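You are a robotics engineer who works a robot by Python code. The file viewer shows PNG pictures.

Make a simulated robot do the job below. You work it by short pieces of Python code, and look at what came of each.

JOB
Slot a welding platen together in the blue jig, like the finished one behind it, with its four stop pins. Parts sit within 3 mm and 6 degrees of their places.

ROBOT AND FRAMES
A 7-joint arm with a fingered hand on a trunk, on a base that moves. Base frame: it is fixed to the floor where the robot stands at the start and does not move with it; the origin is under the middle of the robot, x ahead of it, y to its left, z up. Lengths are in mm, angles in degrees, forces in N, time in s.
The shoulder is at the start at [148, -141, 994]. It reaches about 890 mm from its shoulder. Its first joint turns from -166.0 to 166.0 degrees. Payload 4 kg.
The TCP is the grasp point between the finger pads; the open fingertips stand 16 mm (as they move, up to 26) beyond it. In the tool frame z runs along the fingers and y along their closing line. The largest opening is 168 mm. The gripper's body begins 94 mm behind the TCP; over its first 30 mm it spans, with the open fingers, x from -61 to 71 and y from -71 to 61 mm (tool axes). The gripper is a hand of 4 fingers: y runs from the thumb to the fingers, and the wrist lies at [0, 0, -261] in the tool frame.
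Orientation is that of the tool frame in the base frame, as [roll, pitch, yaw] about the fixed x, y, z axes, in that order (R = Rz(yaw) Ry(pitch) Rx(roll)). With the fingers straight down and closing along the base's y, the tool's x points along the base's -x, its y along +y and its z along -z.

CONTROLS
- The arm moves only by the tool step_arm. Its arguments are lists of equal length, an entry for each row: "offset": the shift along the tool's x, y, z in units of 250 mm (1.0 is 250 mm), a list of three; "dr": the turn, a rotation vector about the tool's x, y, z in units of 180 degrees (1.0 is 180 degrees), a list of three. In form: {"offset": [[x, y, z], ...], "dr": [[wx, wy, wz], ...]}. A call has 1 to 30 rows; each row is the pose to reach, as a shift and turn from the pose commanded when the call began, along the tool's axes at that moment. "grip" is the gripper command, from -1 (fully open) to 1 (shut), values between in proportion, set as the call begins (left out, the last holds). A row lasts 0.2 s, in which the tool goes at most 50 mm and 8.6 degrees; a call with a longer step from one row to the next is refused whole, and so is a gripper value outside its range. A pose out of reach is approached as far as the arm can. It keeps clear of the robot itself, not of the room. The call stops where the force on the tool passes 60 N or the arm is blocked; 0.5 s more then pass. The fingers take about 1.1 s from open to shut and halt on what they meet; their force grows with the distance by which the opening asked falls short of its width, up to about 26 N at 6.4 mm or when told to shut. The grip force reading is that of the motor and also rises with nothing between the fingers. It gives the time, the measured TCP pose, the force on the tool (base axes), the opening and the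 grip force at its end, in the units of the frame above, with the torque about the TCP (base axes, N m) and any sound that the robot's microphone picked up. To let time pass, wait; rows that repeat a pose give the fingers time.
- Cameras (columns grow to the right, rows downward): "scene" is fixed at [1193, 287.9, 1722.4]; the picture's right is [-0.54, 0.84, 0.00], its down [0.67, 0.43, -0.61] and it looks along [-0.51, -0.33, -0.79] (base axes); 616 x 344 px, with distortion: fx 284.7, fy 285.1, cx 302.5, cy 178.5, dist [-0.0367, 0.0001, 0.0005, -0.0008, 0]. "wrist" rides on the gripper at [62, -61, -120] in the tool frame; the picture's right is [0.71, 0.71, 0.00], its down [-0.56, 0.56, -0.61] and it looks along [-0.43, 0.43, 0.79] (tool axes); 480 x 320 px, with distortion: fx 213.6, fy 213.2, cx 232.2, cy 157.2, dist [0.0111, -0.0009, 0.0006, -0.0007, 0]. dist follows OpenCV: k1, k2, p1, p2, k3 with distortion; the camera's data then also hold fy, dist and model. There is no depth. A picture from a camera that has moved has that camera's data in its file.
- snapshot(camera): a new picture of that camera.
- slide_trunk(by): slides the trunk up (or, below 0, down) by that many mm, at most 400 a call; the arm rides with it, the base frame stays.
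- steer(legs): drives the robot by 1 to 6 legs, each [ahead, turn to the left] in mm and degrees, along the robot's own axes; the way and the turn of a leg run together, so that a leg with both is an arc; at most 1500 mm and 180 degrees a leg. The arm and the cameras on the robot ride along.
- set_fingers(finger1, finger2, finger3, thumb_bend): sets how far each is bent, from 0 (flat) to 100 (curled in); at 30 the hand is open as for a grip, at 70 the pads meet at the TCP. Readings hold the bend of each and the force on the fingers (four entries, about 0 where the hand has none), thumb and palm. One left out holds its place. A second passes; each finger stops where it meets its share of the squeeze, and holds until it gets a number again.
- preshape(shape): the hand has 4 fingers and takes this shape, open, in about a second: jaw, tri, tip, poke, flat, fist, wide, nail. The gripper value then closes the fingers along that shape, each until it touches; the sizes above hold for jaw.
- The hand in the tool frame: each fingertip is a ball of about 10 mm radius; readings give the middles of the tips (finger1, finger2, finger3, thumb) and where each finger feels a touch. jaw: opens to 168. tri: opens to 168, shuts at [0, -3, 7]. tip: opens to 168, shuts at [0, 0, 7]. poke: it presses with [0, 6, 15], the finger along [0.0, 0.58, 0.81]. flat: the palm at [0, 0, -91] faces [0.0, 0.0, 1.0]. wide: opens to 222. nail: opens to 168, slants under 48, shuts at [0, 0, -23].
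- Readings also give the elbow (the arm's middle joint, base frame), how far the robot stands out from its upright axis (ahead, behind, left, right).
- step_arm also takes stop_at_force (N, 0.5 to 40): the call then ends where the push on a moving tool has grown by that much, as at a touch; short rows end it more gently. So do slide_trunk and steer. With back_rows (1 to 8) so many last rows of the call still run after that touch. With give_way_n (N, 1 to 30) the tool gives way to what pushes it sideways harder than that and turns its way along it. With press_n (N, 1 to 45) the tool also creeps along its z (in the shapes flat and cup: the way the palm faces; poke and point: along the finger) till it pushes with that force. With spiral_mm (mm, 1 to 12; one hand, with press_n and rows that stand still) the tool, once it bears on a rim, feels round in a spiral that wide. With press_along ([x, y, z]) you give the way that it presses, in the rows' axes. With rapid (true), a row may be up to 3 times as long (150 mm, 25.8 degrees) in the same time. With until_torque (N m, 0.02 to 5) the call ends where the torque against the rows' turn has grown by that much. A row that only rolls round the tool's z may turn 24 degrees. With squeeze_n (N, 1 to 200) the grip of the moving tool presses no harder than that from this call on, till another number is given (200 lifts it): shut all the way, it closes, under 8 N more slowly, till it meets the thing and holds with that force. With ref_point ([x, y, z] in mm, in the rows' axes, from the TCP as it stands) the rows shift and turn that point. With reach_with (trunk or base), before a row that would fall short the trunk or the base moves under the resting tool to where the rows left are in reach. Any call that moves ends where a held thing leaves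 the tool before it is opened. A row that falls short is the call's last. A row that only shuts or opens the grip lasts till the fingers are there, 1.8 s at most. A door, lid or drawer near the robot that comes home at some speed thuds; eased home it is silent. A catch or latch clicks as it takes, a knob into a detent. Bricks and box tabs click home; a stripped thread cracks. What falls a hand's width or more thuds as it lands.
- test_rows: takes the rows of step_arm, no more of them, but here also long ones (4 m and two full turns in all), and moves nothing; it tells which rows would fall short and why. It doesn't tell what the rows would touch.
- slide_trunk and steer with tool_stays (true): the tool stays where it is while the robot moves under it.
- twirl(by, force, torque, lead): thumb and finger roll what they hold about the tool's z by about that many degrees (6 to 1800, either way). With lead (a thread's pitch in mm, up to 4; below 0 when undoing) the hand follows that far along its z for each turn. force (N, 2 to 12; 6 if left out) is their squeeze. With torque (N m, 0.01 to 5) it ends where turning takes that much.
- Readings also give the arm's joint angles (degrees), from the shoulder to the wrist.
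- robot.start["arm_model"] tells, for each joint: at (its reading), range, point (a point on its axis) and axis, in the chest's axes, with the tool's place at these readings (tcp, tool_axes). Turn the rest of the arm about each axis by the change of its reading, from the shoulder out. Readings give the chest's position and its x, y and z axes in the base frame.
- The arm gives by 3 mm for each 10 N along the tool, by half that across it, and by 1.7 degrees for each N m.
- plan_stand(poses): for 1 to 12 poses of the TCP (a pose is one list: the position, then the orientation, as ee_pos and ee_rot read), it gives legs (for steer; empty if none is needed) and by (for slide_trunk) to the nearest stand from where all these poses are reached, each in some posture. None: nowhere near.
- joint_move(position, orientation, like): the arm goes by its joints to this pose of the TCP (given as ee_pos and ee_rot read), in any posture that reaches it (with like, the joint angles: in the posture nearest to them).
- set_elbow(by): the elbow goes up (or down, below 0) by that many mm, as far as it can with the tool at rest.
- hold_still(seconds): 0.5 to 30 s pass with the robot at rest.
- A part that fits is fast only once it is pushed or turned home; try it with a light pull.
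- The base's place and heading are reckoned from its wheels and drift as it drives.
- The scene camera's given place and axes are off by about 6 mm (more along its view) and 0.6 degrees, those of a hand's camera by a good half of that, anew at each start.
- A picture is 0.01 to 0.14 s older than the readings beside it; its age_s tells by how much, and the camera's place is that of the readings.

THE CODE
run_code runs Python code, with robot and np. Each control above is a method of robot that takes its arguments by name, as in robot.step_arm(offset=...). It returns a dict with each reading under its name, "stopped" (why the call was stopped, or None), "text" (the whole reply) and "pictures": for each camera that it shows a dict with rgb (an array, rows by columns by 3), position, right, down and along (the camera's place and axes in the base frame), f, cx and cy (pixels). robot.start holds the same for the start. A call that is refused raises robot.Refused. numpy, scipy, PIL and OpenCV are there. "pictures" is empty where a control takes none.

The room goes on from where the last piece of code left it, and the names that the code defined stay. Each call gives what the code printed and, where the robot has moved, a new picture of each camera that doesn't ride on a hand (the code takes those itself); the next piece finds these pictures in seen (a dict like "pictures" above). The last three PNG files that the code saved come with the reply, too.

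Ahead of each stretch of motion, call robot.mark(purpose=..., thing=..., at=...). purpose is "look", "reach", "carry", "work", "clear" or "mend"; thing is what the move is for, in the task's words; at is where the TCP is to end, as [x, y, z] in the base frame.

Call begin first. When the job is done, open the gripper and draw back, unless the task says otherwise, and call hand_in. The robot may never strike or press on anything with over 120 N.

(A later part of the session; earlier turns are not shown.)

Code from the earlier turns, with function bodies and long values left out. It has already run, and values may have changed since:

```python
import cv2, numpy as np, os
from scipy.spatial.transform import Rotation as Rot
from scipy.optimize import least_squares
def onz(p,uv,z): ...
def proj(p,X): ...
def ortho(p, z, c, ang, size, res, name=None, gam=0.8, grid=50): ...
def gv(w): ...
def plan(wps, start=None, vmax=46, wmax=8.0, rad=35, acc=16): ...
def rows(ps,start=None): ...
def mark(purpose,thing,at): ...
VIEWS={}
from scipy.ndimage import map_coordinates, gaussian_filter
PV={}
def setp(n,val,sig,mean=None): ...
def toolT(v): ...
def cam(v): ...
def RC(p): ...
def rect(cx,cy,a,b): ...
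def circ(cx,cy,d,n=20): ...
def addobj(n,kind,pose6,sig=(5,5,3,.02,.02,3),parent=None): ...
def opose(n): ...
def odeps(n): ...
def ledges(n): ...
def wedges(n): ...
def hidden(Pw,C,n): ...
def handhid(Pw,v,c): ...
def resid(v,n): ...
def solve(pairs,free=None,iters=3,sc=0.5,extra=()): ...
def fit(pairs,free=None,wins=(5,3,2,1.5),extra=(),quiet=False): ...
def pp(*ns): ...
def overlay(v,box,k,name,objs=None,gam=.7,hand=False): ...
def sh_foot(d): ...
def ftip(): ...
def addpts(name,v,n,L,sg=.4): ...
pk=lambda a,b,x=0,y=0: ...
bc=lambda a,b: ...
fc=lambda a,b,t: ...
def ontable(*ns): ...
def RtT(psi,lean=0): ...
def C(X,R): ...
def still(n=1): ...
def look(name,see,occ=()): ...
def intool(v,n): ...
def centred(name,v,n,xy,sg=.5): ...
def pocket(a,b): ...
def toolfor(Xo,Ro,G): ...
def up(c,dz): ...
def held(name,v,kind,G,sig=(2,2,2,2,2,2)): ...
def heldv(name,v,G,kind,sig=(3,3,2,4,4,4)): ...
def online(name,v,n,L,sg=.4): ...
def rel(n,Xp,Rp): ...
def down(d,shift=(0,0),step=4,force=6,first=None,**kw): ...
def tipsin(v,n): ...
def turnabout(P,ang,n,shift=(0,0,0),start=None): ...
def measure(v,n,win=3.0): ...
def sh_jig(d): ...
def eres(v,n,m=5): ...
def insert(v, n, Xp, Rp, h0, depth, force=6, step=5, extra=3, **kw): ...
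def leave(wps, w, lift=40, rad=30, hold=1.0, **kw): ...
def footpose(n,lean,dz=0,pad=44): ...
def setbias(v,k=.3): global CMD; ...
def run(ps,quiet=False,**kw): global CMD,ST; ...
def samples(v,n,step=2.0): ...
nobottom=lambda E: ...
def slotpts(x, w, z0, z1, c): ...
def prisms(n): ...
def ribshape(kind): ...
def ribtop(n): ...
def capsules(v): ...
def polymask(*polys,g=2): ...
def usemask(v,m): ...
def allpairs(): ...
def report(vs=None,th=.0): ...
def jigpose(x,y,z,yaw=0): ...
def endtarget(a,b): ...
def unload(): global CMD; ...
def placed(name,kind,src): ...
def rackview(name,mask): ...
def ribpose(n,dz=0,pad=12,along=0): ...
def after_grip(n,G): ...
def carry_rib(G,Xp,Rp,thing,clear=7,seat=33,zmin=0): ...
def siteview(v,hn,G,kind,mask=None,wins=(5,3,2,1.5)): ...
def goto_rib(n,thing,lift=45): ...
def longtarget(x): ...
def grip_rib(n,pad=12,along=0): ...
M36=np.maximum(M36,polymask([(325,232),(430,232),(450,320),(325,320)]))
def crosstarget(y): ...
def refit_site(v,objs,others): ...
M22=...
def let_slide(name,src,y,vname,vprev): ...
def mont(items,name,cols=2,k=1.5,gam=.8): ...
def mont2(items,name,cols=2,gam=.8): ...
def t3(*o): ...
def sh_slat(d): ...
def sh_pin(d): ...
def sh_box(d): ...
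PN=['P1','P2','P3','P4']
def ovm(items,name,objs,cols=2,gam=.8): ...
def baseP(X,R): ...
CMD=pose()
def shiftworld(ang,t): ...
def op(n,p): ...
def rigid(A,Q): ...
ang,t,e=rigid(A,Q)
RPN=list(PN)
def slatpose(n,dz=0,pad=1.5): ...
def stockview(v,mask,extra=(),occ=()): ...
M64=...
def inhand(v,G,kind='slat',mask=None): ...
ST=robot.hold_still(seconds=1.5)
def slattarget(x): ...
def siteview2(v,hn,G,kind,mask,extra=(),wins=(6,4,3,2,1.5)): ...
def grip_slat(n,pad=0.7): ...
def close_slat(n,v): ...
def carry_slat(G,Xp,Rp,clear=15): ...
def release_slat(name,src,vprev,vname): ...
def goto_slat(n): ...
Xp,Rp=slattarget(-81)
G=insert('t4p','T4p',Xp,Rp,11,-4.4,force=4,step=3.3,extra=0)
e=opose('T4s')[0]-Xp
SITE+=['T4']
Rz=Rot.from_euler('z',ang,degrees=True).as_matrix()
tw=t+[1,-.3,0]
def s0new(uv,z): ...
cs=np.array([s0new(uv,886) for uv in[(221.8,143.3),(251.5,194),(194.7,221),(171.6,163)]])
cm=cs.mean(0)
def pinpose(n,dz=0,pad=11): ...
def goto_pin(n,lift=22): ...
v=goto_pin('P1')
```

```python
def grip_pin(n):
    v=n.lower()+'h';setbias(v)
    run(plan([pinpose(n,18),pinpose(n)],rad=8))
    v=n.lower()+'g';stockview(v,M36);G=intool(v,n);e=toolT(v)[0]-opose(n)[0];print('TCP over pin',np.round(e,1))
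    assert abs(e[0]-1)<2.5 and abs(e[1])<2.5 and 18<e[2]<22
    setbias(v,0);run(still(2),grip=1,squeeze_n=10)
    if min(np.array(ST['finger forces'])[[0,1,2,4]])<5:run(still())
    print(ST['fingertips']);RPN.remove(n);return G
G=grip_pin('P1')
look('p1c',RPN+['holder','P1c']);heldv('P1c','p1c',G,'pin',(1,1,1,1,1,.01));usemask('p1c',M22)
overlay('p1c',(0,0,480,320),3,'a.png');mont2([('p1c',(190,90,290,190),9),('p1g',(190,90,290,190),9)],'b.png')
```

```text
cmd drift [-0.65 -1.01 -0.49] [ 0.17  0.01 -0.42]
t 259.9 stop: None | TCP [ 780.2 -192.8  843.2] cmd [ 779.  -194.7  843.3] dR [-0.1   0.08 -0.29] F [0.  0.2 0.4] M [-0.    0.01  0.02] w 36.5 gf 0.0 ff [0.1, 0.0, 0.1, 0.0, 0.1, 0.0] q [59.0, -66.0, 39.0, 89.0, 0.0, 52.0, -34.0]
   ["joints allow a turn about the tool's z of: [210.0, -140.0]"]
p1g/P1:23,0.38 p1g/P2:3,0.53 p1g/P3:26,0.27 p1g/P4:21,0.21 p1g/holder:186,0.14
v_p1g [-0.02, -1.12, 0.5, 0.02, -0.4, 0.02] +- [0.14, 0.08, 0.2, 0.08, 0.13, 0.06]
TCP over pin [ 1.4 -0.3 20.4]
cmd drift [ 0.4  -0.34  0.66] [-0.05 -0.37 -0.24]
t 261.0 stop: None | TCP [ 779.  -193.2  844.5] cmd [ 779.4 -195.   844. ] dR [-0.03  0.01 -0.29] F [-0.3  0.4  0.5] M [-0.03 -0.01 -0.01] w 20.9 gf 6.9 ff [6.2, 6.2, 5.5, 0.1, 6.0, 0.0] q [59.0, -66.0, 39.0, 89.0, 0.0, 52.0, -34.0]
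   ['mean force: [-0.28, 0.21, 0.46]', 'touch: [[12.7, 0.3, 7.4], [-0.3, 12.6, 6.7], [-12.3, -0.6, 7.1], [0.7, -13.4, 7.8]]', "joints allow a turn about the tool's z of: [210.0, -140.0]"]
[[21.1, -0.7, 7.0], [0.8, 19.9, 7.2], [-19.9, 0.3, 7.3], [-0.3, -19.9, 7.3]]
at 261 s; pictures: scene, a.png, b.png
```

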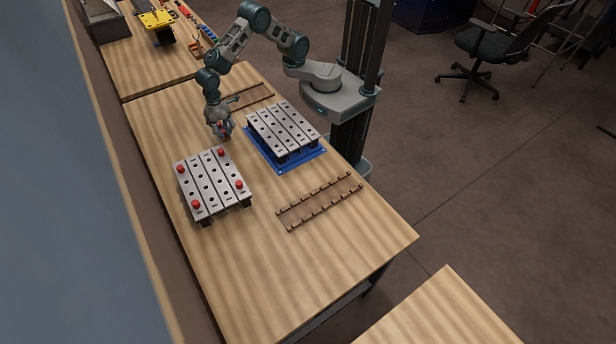

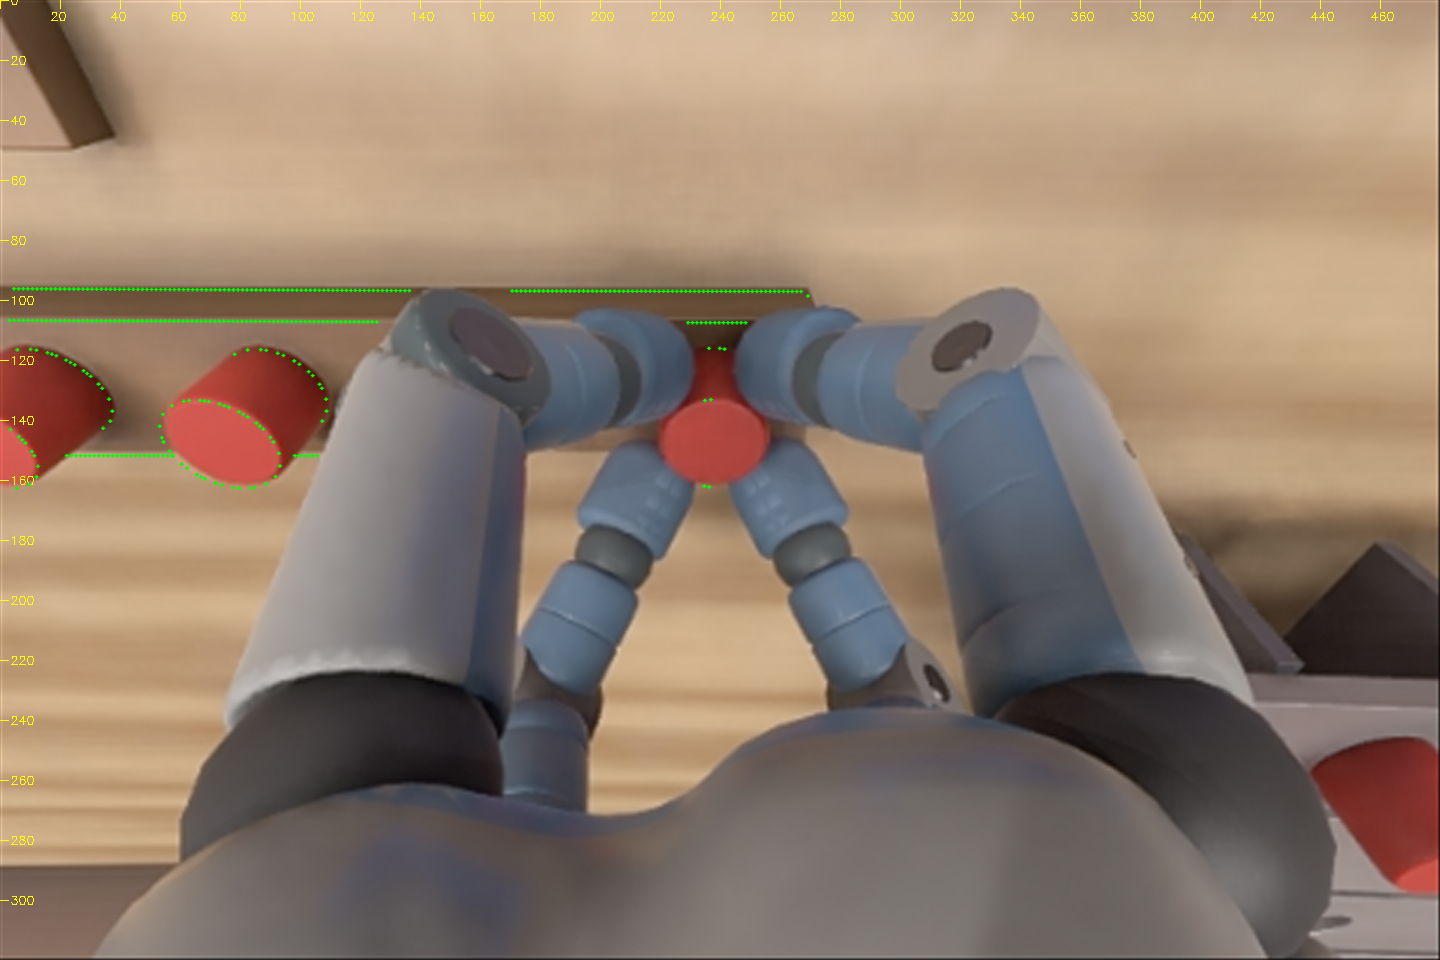

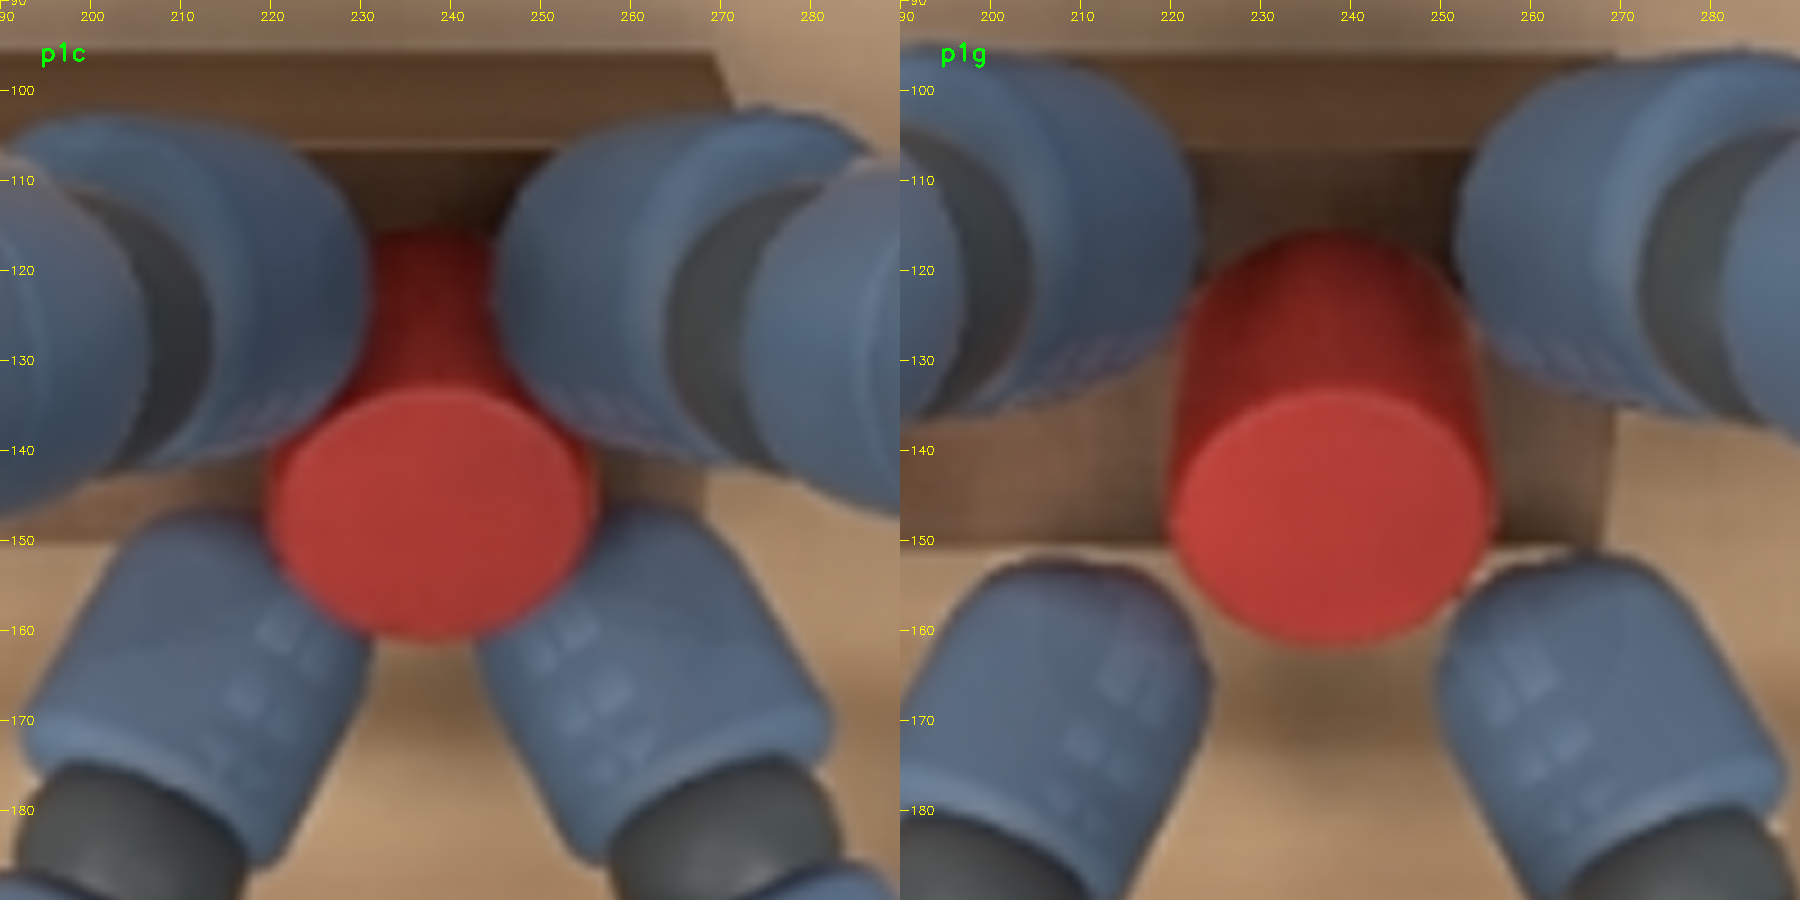

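```python
MP=M22.copy();cv2.ellipse(MP,(238,147),(22,18),0,0,360,0,-1);MP[104:136,233:243]=0
def holetarget(sl,y):
    X,R=opose(sl);return X+R@[0,y,0],Rot.from_euler('z',1.06,degrees=True).as_matrix()
def carry_pin(G,Xp,Rp,clear=27,via=10):
    h=C(*toolfor(Xp+[0,0,clear],Rp,G));z=h[0][2]+via;a=up(CMD,z-CMD[0][2]);b=(np.r_[h[0][:2],z],h[1])
    ps=[up(CMD,4),up(CMD,11)];ps+=plan([a,b,h],start=ps[-1],rad=22);t=robot.test_rows(**rows(ps))['text'];assert t.startswith('every'),t
    mark('carry','stop pin',up(h,-clear)[0]);run(ps)
def pinview(v,hn,G,extra=()):
    see=['jig']+SITE+list(extra);look(v,see+[hn]);usemask(v,M22);heldv(hn,v,G,'pin',(1,1,.4,2,2,.01));setp('v_'+v,np.zeros(6),(1.5,1.5,1.2,.2,.2,.2))
    fit([(v,n) for n in see],free=['v_'+v],wins=(6,4,3,2,1.5));usemask(v,MP);fit([(v,hn)],free=['o_'+hn],wins=(2.5,2,1.5));pp('v_'+v,'o_'+hn)
print(np.round(G[0],2),Rot.from_matrix(G[1]).as_euler('xyz',degrees=True))
Xp,Rp=holetarget('T1',90);carry_pin(G,Xp,Rp)
pinview('q1p','Q1p',G);rel('Q1p',Xp,Rp)
overlay('q1p',(0,0,480,320),3,'a.png');ovm([('q1p',(200,90,280,170),10)],'b.png',None,cols=1)
```

```text
[ 1.38 -0.77 20.4 ] [-179.82333292   -0.37574045  135.09497225]
t 264.1 stop: None | TCP [641.2  51.4 935.1] cmd [641.3  49.1 936.7] dR [-0.17  0.   -0.3 ] F [-1.2  0.  -1.5] M [-0.    0.01  0.  ] w 21.2 gf 10.3 ff [9.4, 10.1, 8.4, 0.0, 9.1, 0.1] q [46.0, -90.0, 24.0, 94.0, 0.0, 62.0, 3.0]
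   ['touch: [[13.2, -0.1, 6.8], [-1.4, 13.2, 6.5], [-13.1, 0.7, 6.1], [-0.4, -13.5, 6.5]]', "joints allow a turn about the tool's z of: [170.0, -170.0]"]
q1p/jig:18,0.11 q1p/A1:7,0.87 q1p/A3:1,0.43 q1p/E2:19,0.34 q1p/L1:132,0.45 q1p/L2:133,0.11 q1p/C1:29,0.33 q1p/C2:13,0.13 q1p/C3:15,0.22 q1p/T1:416,0.13 q1p/T2:288,0.12
q1p/Q1p:20,0.37
v_q1p [-0.46, -1.64, 0.8, -0.01, -0.02, 0.18] +- [0.07, 0.06, 0.11, 0.04, 0.07, 0.02]
o_Q1p [1.16, -1.07, 20.68, -180.87, -1.09, 135.09] +- [0.42, 0.43, 0.35, 1.14, 0.55, 0.01]
offset [-0.96  0.14 25.34] tilt [-1.11  1.02  0.13]
at 264 s; pictures: scene, a.png, b.png
```

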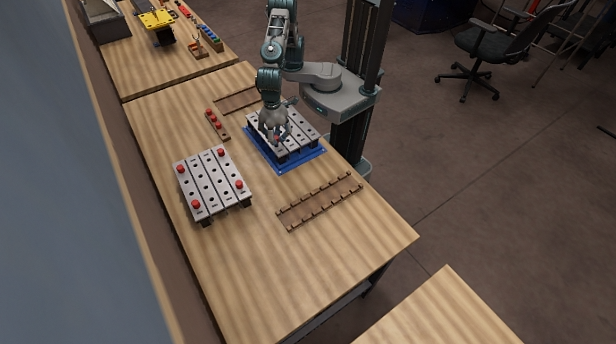

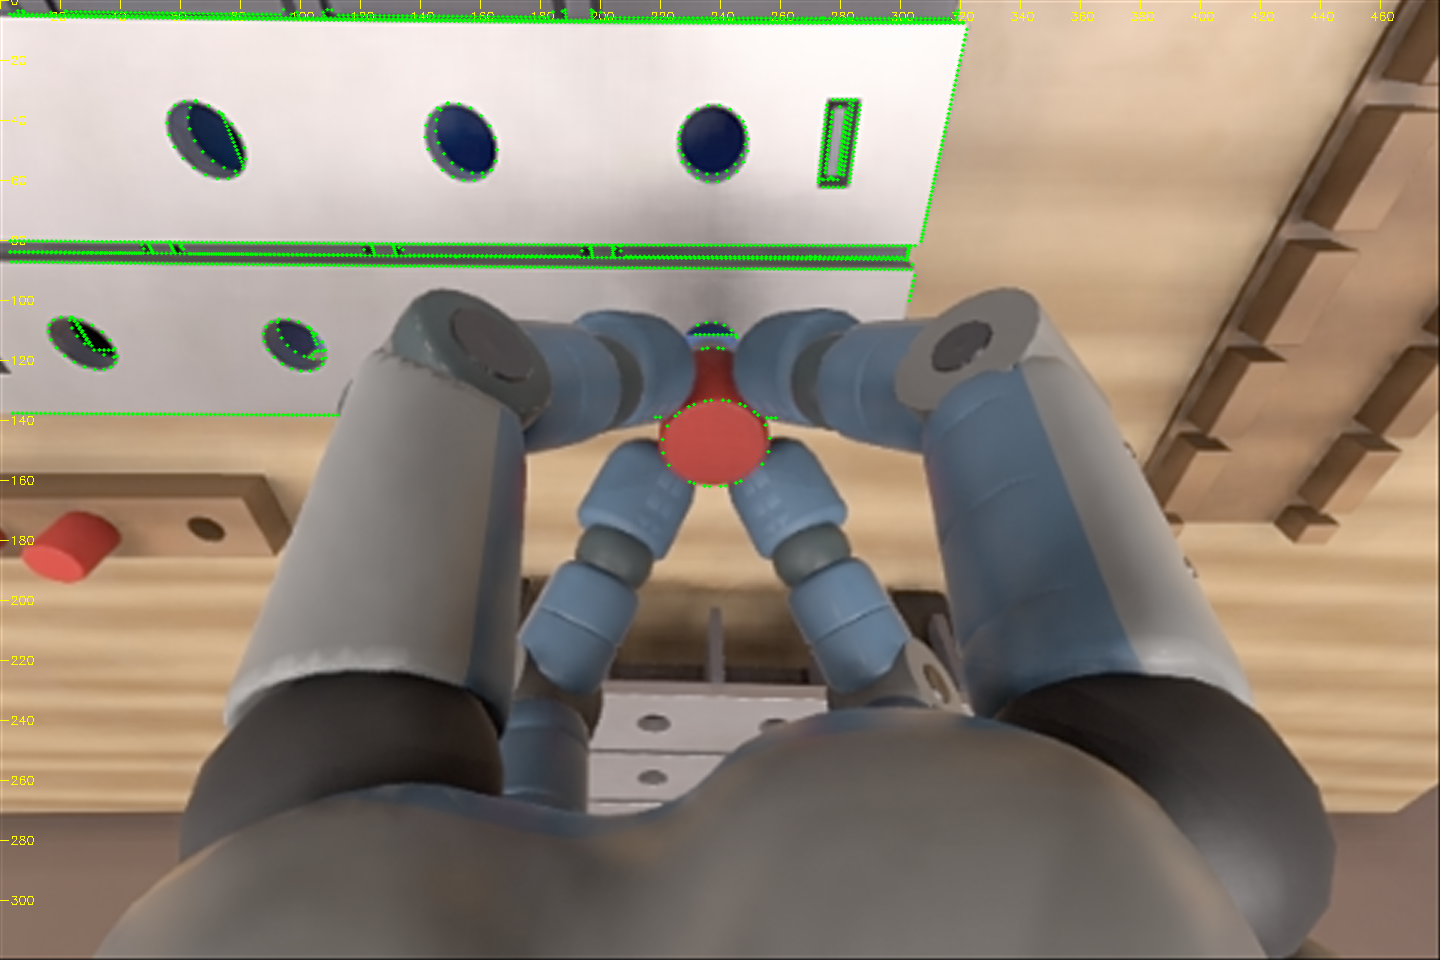

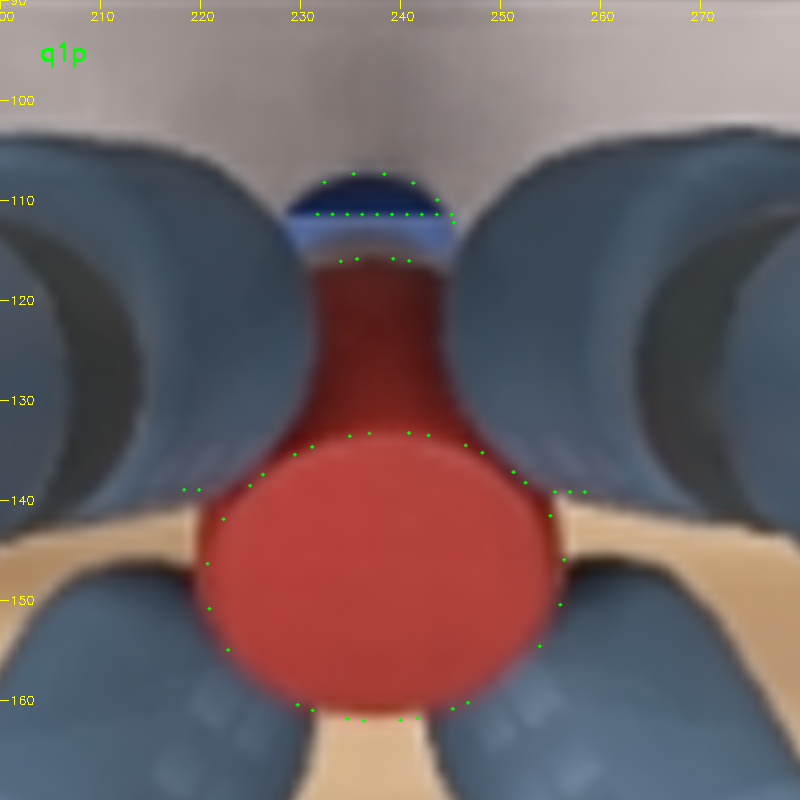

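```python
def pinfit(v,hn,G):
    # silhouette of the red head from colour; tilt as picked
    im=VIEWS[v]['rgb'].astype(float);red=(im[...,0]-im[...,1])/(im[...,0]+im[...,1]+1)
    def cross(a,b):
        s=np.linspace(0,1,80);P=np.array(a)+s[:,None]*(np.array(b)-a);f=map_coordinates(red,[P[:,1],P[:,0]],order=1);h=(f[:8].mean()+f[-8:].mean())/2
        i=np.argmax(f<h);return P[i-1]+(P[i]-P[i-1])*(f[i-1]-h)/(f[i-1]-f[i])
    c=cam(v);Xt,Rt_=toolT(v);heldv(hn,v,G,'pin',(1,1,.4,.3,.3,.01));X,R=opose(hn);r=PV['d_pin'][0]/2;H=PV['d_pin'][1]
    q=proj(c,X+R@[0,0,H])[0];qb=proj(c,X+R@[-r,0,0])[0]
    L=[cross(q+[-13,-3.5],q+[-23,-3.5]),cross(q+[13,-3.5],q+[23,-3.5]),cross(q+[0,10],q+[0,19]),cross(qb+[0,4],qb+[0,-4])]
    def f(x):
        PV['o_'+hn][:3]=G[0]+x;X,R=opose(hn);a=np.linspace(0,2*np.pi,200);K=np.c_[r*np.cos(a),r*np.sin(a),0*a]
        top=proj(c,X+(K+[0,0,H])@R.T);bot=proj(c,X+K@R.T)
        return np.r_[((top[:,0].min()+top[:,0].max())/2-(L[0][0]+L[1][0])/2)/.2,(top[:,1].max()-L[2][1])/.3,(bot[:,1].min()-L[3][1])/.3,x/[1.5,1.5,.3]]
    s=least_squares(f,np.zeros(3));print('sil',np.round(L,1).tolist(),np.round(f(s.x)[:3],1));pp('o_'+hn);return np.array(L)
from scipy.ndimage import map_coordinates
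pinfit('p1c','P1c',G);pinfit('q1p','Q1p',G);rel('Q1p',Xp,Rp)
e=opose('Q1p')[0]-Xp;assert np.abs(e[:2]).max()<2.5
G=insert('q1p','Q1p',Xp,Rp,21,0,force=4,step=4,extra=1.0)
pinview('q1s','Q1s',G);pinfit('q1s','Q1s',G);rel('Q1s',Xp,Rp)
overlay('q1s',(0,0,480,320),3,'a.png')
```

```text
sil [[218.8, 144.8], [257.4, 144.8], [238.4, 161.4], [238.0, 114.9]] [ 0.   0.1 -0.1]
o_P1c [1.72, -1.48, 20.43, -179.82, -0.38, 135.09] +- 0
sil [[219.6, 144.8], [255.9, 144.8], [238.4, 161.5], [238.0, 115.7]] [ 0.   1.1 -1. ]
o_Q1p [1.26, -1.33, 20.52, -179.82, -0.38, 135.09] +- [0.42, 0.43, 0.35, 1.14, 0.55, 0.01]
offset [-1.21e+00  2.00e-02  2.55e+01] tilt [-0.05  0.32  0.12]
cmd drift [-0.8   0.53 -1.39] [-0.11 -0.05 -0.11]
t 266.4 stop: None | TCP [643.3  50.2 909.8] cmd [641.6  49.5 908.9] dR [-0.12  0.41 -0.14] F [-1.3 -0.2 -1. ] M [0.05 0.08 0.03] w 21.2 gf 9.7 ff [10.0, 9.6, 8.0, 0.1, 9.5, 0.0] q [46.0, -90.0, 27.0, 95.0, 0.0, 58.0, 3.0]
   ['touch: [[13.5, 0.2, 6.8], [-0.4, 12.8, 7.0], [-12.8, -0.1, 6.7], [1.2, -13.2, 7.5]]', "joints allow a turn about the tool's z of: [170.0, -170.0]"]
seat expected at TCP z 909.9
q1s/jig:5,0.25 q1s/A1:5,0.95 q1s/E2:20,0.29 q1s/L1:126,0.26 q1s/L2:147,0.07 q1s/C1:15,0.45 q1s/C2:15,0.16 q1s/C3:17,0.10 q1s/T1:324,0.20 q1s/T2:343,0.13
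q1s/Q1s:19,0.25
v_q1s [-0.94, -1.2, 1.59, 0.02, -0.05, 0.22] +- [0.05, 0.04, 0.11, 0.04, 0.08, 0.02]
o_Q1s [1.38, -1.57, 20.74, -180.33, -2.59, 135.09] +- [0.38, 0.39, 0.34, 1.1, 0.49, 0.01]
sil [[219.3, 144.4], [256.5, 144.4], [237.7, 161.5], [237.3, 115.6]] [-0.   0.9 -0.8]
o_Q1s [1.31, -1.24, 20.61, -179.82, -0.38, 135.09] +- [0.38, 0.39, 0.34, 1.1, 0.49, 0.01]
offset [ 0.07 -0.24  0.92] tilt [0.03 0.35 0.15]
at 266 s; pictures: scene, a.png
```

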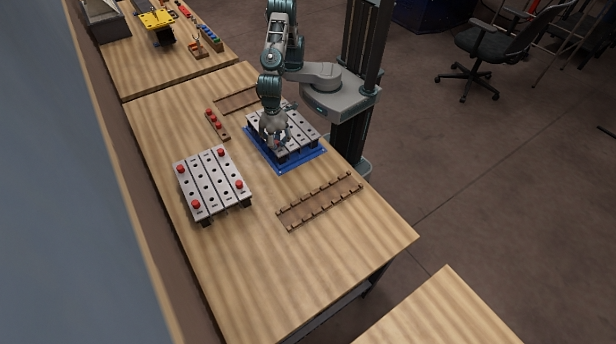

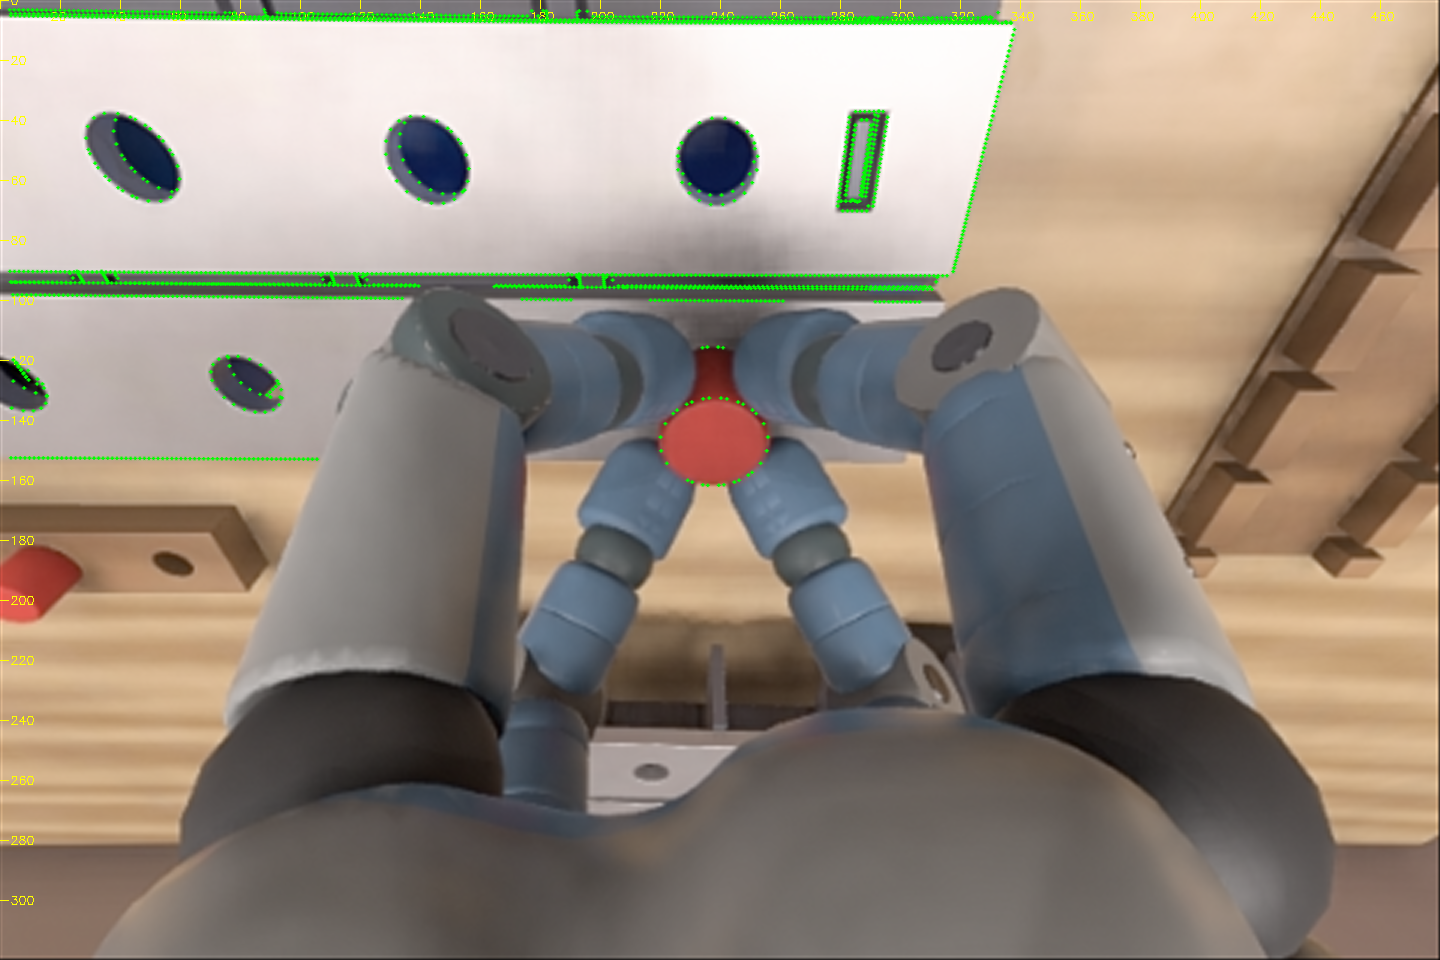

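```python
def pinplaced(name,sl,y):
    Xj,Rj=opose('jig');X,_=holetarget(sl,y);addobj(name,'pin',np.r_[Rj.T@(X-Xj),0,0,0],(.7,.7,2,.5,.5,.01),parent='jig');SITE.append(name)
def goto_pin(n,lift=42):
    h=pinpose(n,30);z=CMD[0][2]+lift
    ps=leave([(np.r_[h[0][:2],z],h[1]),h],36,lift=lift,rad=20,hold=0.5)
    t=robot.test_rows(**rows(ps))['text'];assert t.startswith('every'),t
    mark('clear','stop pin',up(CMD,30)[0]);run(ps[:1],grip=gv(36),quiet=True)
    mark('reach','stop pin',pinpose(n)[0]);run(ps[1:])
    v=n.lower()+'h';stockview(v,M36,extra=['jig']+SITE);fit([(v,n)],free=['o_'+n],wins=(2,1.5));pp('o_'+n);print(np.round(intool(v,n)[0],1));return v
pinplaced('Q1','T1',90);setbias('q1s');v=goto_pin('P2')
overlay(v,(0,0,480,320),2,'b.png')
G=grip_pin('P2')
Xp,Rp=holetarget('T4',90);carry_pin(G,Xp,Rp)
pinview('q2p','Q2p',G);pinfit('q2p','Q2p',G);rel('Q2p',Xp,Rp)
overlay('q2p',(0,0,480,320),3,'a.png')
```

```text
cmd drift [ 0.18 -0.35  2.  ] [-0.05  0.31  0.07]
t 270.2 stop: None | TCP [ 781.  -249.8  871.9] cmd [ 780.4 -250.6  872.7] dR [-0.25  0.29  0.05] F [ 0.9  0.6 -0.1] M [0.02 0.02 0.  ] w 35.3 gf 0.2 ff [0.1, 0.0, 0.0, 0.1, 0.0, 0.0] q [64.0, -64.0, 37.0, 86.0, 0.0, 57.0, -40.0]
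   ["joints allow a turn about the tool's z of: [210.0, -130.0]"]
p2h/P2:13,0.04 p2h/P4:14,0.41 p2h/holder:257,0.19
v_p2h [0.35, -0.64, 1.0, 0.09, -0.05, -0.02] +- [0.17, 0.18, 0.22, 0.11, 0.15, 0.06]
p2h/P2:12,0.02
o_P2 [779.36, -250.59, 823.06, 0.0, 0.0, 1.06] +- [0.3, 0.16, 0.44, 0.02, 0.02, 0.01]
[ 1.4 -1.7 48.9]
cmd drift [ 1.09  0.33 -0.73] [-0.14  0.16  0.01]
t 271.2 stop: None | TCP [ 780.  -249.6  843.4] cmd [ 780.4 -250.6  842.8] dR [ 0.19 -0.16  0.01] F [0.1 0.2 0.1] M [ 0.01  0.01 -0.01] w 35.3 gf 0.0 ff [0.0, 0.0, 0.0, 0.1, 0.0, 0.0] q [64.0, -64.0, 40.0, 88.0, -0.0, 52.0, -40.0]
   ["joints allow a turn about the tool's z of: [210.0, -130.0]"]
p2g/P2:19,0.43 p2g/P3:4,0.49 p2g/P4:26,0.21 p2g/holder:148,0.18
v_p2g [-0.16, -0.28, 0.74, 0.05, -0.36, 0.05] +- [0.18, 0.1, 0.27, 0.11, 0.12, 0.08]
TCP over pin [-0.1  0.4 20.6]
cmd drift [-1.13  0.37  0.89] [ 0.27 -0.55  0.12]
t 272.5 stop: None | TCP [ 780.8 -249.3  843.1] cmd [ 779.2 -250.2  843.7] dR [ 0.19 -0.16  0.01] F [ 0.5 -0.6  0.1] M [ 0.05 -0.03  0.  ] w 21.7 gf 9.6 ff [9.5, 9.6, 9.0, 0.1, 9.7, 0.1] q [64.0, -64.0, 40.0, 88.0, -0.0, 52.0, -40.0]
   ['mean force: [-0.01, -0.12, 0.31]', 'touch: [[12.5, -0.1, 7.2], [-0.7, 13.4, 7.3], [-13.9, -0.3, 6.4], [-1.2, -13.2, 6.0]]', "joints allow a turn about the tool's z of: [210.0, -130.0]"]
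[[19.0, -0.1, 6.7], [-0.3, 20.4, 6.9], [-20.9, 0.4, 6.8], [0.1, -19.5, 5.6]]
t 276.1 stop: None | TCP [477.7  48.7 935.1] cmd [477.9  46.  936.8] dR [-0.03  0.19  0.01] F [-1.   0.2 -0.5] M [ 0.05 -0.01  0.  ] w 21.9 gf 9.7 ff [9.6, 9.4, 8.9, 0.0, 8.7, 0.0] q [50.0, -116.0, 9.0, 114.0, 0.0, 56.0, 25.0]
   ['touch: [[12.1, 0.1, 7.0], [-0.9, 12.9, 6.8], [-14.5, 0.2, 5.6], [-0.2, -12.7, 6.2]]', "joints allow a turn about the tool's z of: [150.0, -200.0]"]
q2p/jig:335,0.16 q2p/A2:15,0.22 q2p/A4:27,0.40 q2p/E1:22,0.12 q2p/E2:29,0.13 q2p/L2:1,1.53 q2p/L3:53,0.48 q2p/C1:47,0.23 q2p/C2:32,0.20 q2p/C3:23,0.41 q2p/T1:75,0.28 q2p/T2:148,0.20 q2p/T3:201,0.16 q2p/T4:416,0.16 q2p/Q1:24,0.14
q2p/Q2p:20,0.26
v_q2p [-0.67, -1.62, 0.56, -0.05, -0.01, 0.13] +- [0.06, 0.06, 0.08, 0.03, 0.03, 0.02]
o_Q2p [-0.52, -0.41, 20.84, 179.64, -2.7, 135.16] +- [0.39, 0.4, 0.34, 1.04, 0.46, 0.01]
sil [[218.5, 146.4], [256.1, 146.4], [237.4, 165.4], [236.7, 118.1]] [-0.  -2.2  1.8]
o_Q2p [-0.9, 0.18, 20.4, 179.65, -0.67, 135.16] +- [0.39, 0.4, 0.34, 1.04, 0.46, 0.01]
offset [-0.28  0.51 26.18] tilt [-0.31  0.57 -0.06]
at 276 s; pictures: scene, b.png, a.png
```

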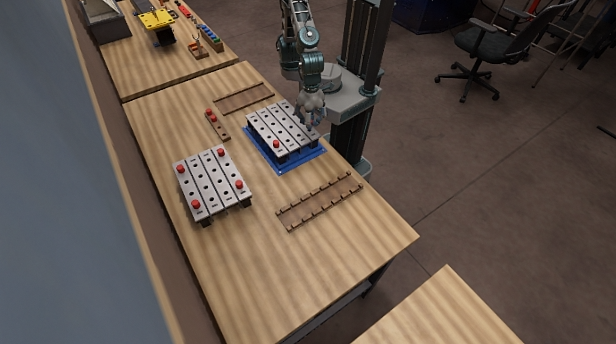

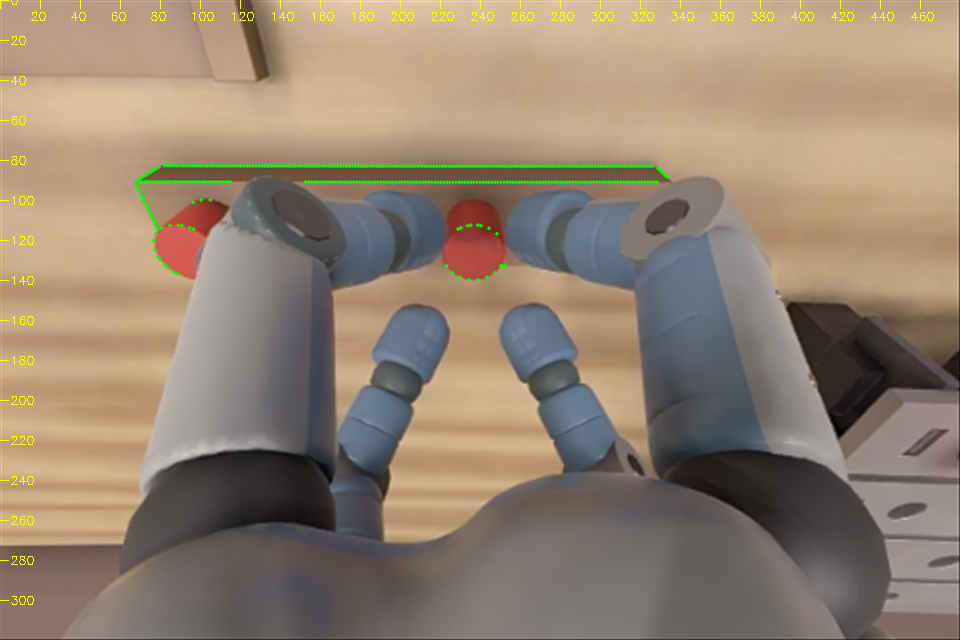

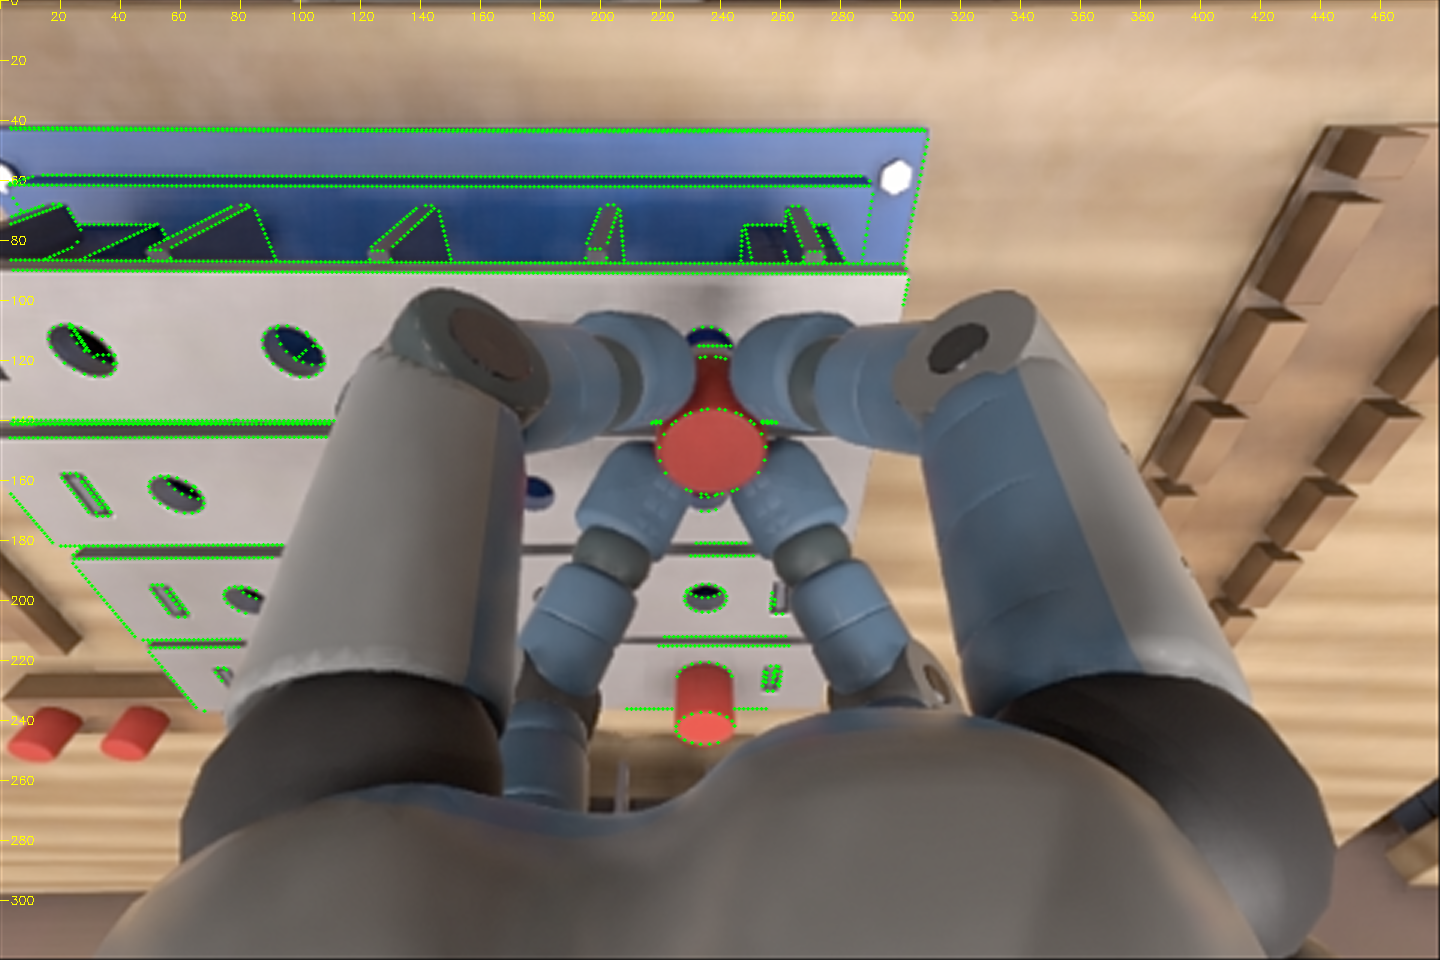

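```python
PV['o_Q2p'][:2]=[-0.55,-0.2];rel('Q2p',Xp,Rp)
G=insert('q2p','Q2p',Xp,Rp,21,0,force=4,step=4,extra=1.2)
pinview('q2s','Q2s',G);pinfit('q2s','Q2s',G);rel('Q2s',Xp,Rp)
overlay('q2s',(0,0,480,320),3,'a.png')
```

```text
offset [-0.79  0.48 26.18] tilt [-0.31  0.57 -0.06]
cmd drift [-0.95  0.62 -1.05] [-0.04  0.02  0.06]
t 278.3 stop: None | TCP [480.3  46.8 908.4] cmd [477.5  46.1 908.4] dR [-0.03  0.05 -0.17] F [-2.2  1.5  0. ] M [0.03 0.05 0.  ] w 22.4 gf 9.6 ff [10.0, 9.5, 9.3, 0.0, 9.5, 0.0] q [50.0, -116.0, 12.0, 117.0, 1.0, 50.0, 24.0]
   ['touch: [[12.9, 0.2, 6.9], [-0.1, 12.5, 5.7], [-12.2, -0.1, 6.2], [-0.2, -13.1, 5.9]]', "joints allow a turn about the tool's z of: [150.0, -200.0]"]
seat expected at TCP z 909.6
q2s/jig:353,0.10 q2s/A2:17,0.07 q2s/A4:19,0.13 q2s/E1:2,0.27 q2s/E2:35,0.18 q2s/L3:43,0.09 q2s/C1:56,0.14 q2s/C2:41,0.12 q2s/C3:34,0.41 q2s/T1:81,0.28 q2s/T2:173,0.17 q2s/T3:214,0.22 q2s/T4:303,0.15 q2s/Q1:8,0.07
q2s/Q2s:14,0.21
v_q2s [-0.84, -1.35, 0.5, -0.04, -0.04, 0.19] +- [0.06, 0.05, 0.07, 0.03, 0.03, 0.02]
o_Q2s [-0.43, -0.63, 20.57, 179.3, -2.5, 135.16] +- [0.49, 0.48, 0.36, 1.11, 0.78, 0.01]
sil [[217.6, 147.1], [257.6, 147.1], [237.3, 164.9], [236.7, 117.8]] [-0.  -1.7  1.4]
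o_Q2s [-0.46, -0.02, 20.23, 179.65, -0.67, 135.16] +- [0.49, 0.48, 0.36, 1.11, 0.78, 0.01]
offset [ 1.5  -0.11 -0.87] tilt [-0.01  0.01 -0.01]
at 278 s; pictures: scene, a.png
```

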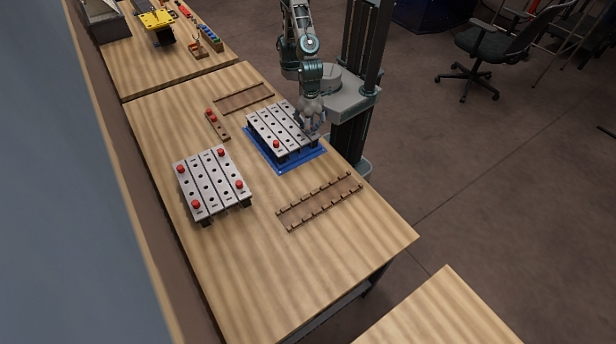

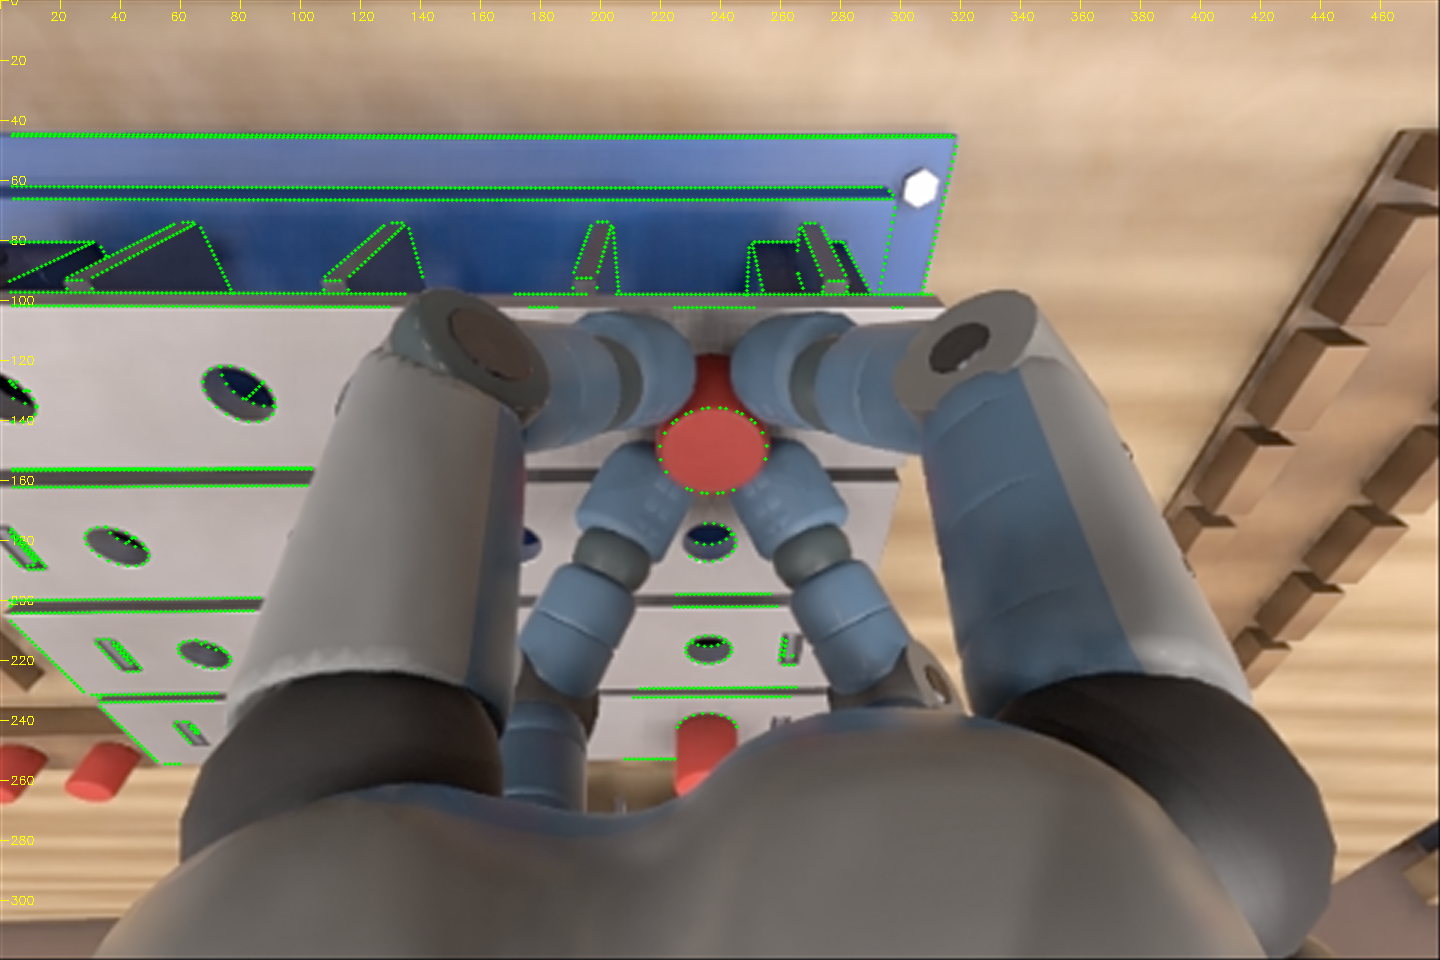

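```python
pinplaced('Q2','T4',90);setbias('q2s');v=goto_pin('P3')
overlay(v,(0,0,480,320),2,'b.png')
G=grip_pin('P3')
Xp,Rp=holetarget('T4',-90);carry_pin(G,Xp,Rp)
pinview('q3p','Q3p',G);a=PV['o_Q3p'].copy();pinfit('q3p','Q3p',G);rel('Q3p',Xp,Rp)
overlay('q3p',(0,0,480,320),3,'a.png');ovm([('q3p',(200,90,280,170),8),('q2p',(200,90,280,170),8),('q1p',(200,90,280,170),8)],'c.png',[],cols=3)
```

```text
cmd drift [ 1.44 -0.29  0.16] [-0.04  0.02  0.04]
t 282.8 stop: None | TCP [ 781.4 -307.1  873. ] cmd [ 781.  -306.8  873.3] dR [ 0.11 -0.12 -0.27] F [0.6 0.4 0.6] M [ 0.04 -0.02 -0.01] w 35.7 gf 0.1 ff [0.1, 0.1, 0.1, 0.0, 0.1, 0.0] q [66.0, -60.0, 38.0, 85.0, -0.0, 57.0, -47.0]
   ["joints allow a turn about the tool's z of: [220.0, -120.0]"]
p3h/P3:19,0.18 p3h/holder:255,0.15
v_p3h [0.5, -1.01, 0.95, -0.1, 0.13, -0.02] +- [0.22, 0.15, 0.29, 0.11, 0.17, 0.06]
p3h/P3:19,0.07
o_P3 [779.74, -306.81, 823.71, 0.0, -0.0, 1.06] +- [0.23, 0.12, 0.39, 0.02, 0.02, 0.01]
[ 2.2  0.  49.8]
cmd drift [ 0.3  -1.54  0.22] [-0.02  0.02 -0.3 ]
t 283.7 stop: None | TCP [ 780.7 -304.1  842.6] cmd [ 780.7 -306.8  843.5] dR [ 0.06 -0.05 -0.01] F [ 0.5 -0.3  0. ] M [0.01 0.   0.02] w 35.7 gf 0.0 ff [0.0, 0.0, 0.0, 0.1, 0.1, 0.1] q [66.0, -60.0, 41.0, 86.0, -0.0, 53.0, -47.0]
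   ["joints allow a turn about the tool's z of: [220.0, -120.0]"]
p3g/P3:26,0.37 p3g/P4:3,0.72 p3g/holder:147,0.16
v_p3g [-0.99, -1.73, -0.49, 0.1, -0.24, -0.03] +- [0.18, 0.09, 0.28, 0.11, 0.14, 0.08]
TCP over pin [ 0.1  1.2 17.9]
Traceback (most recent call last):
  File "code121", line 3, in <module>
    G=grip_pin('P3')
  File "code116", line 5, in grip_pin
    assert abs(e[0]-1)<2.5 and abs(e[1])<2.5 and 18<e[2]<22
           ^^^^^^^^^^^^^^^^^^^^^^^^^^^^^^^^^^^^^^^^^^^^^^^^
AssertionError
at 284 s; pictures: scene, b.png
```

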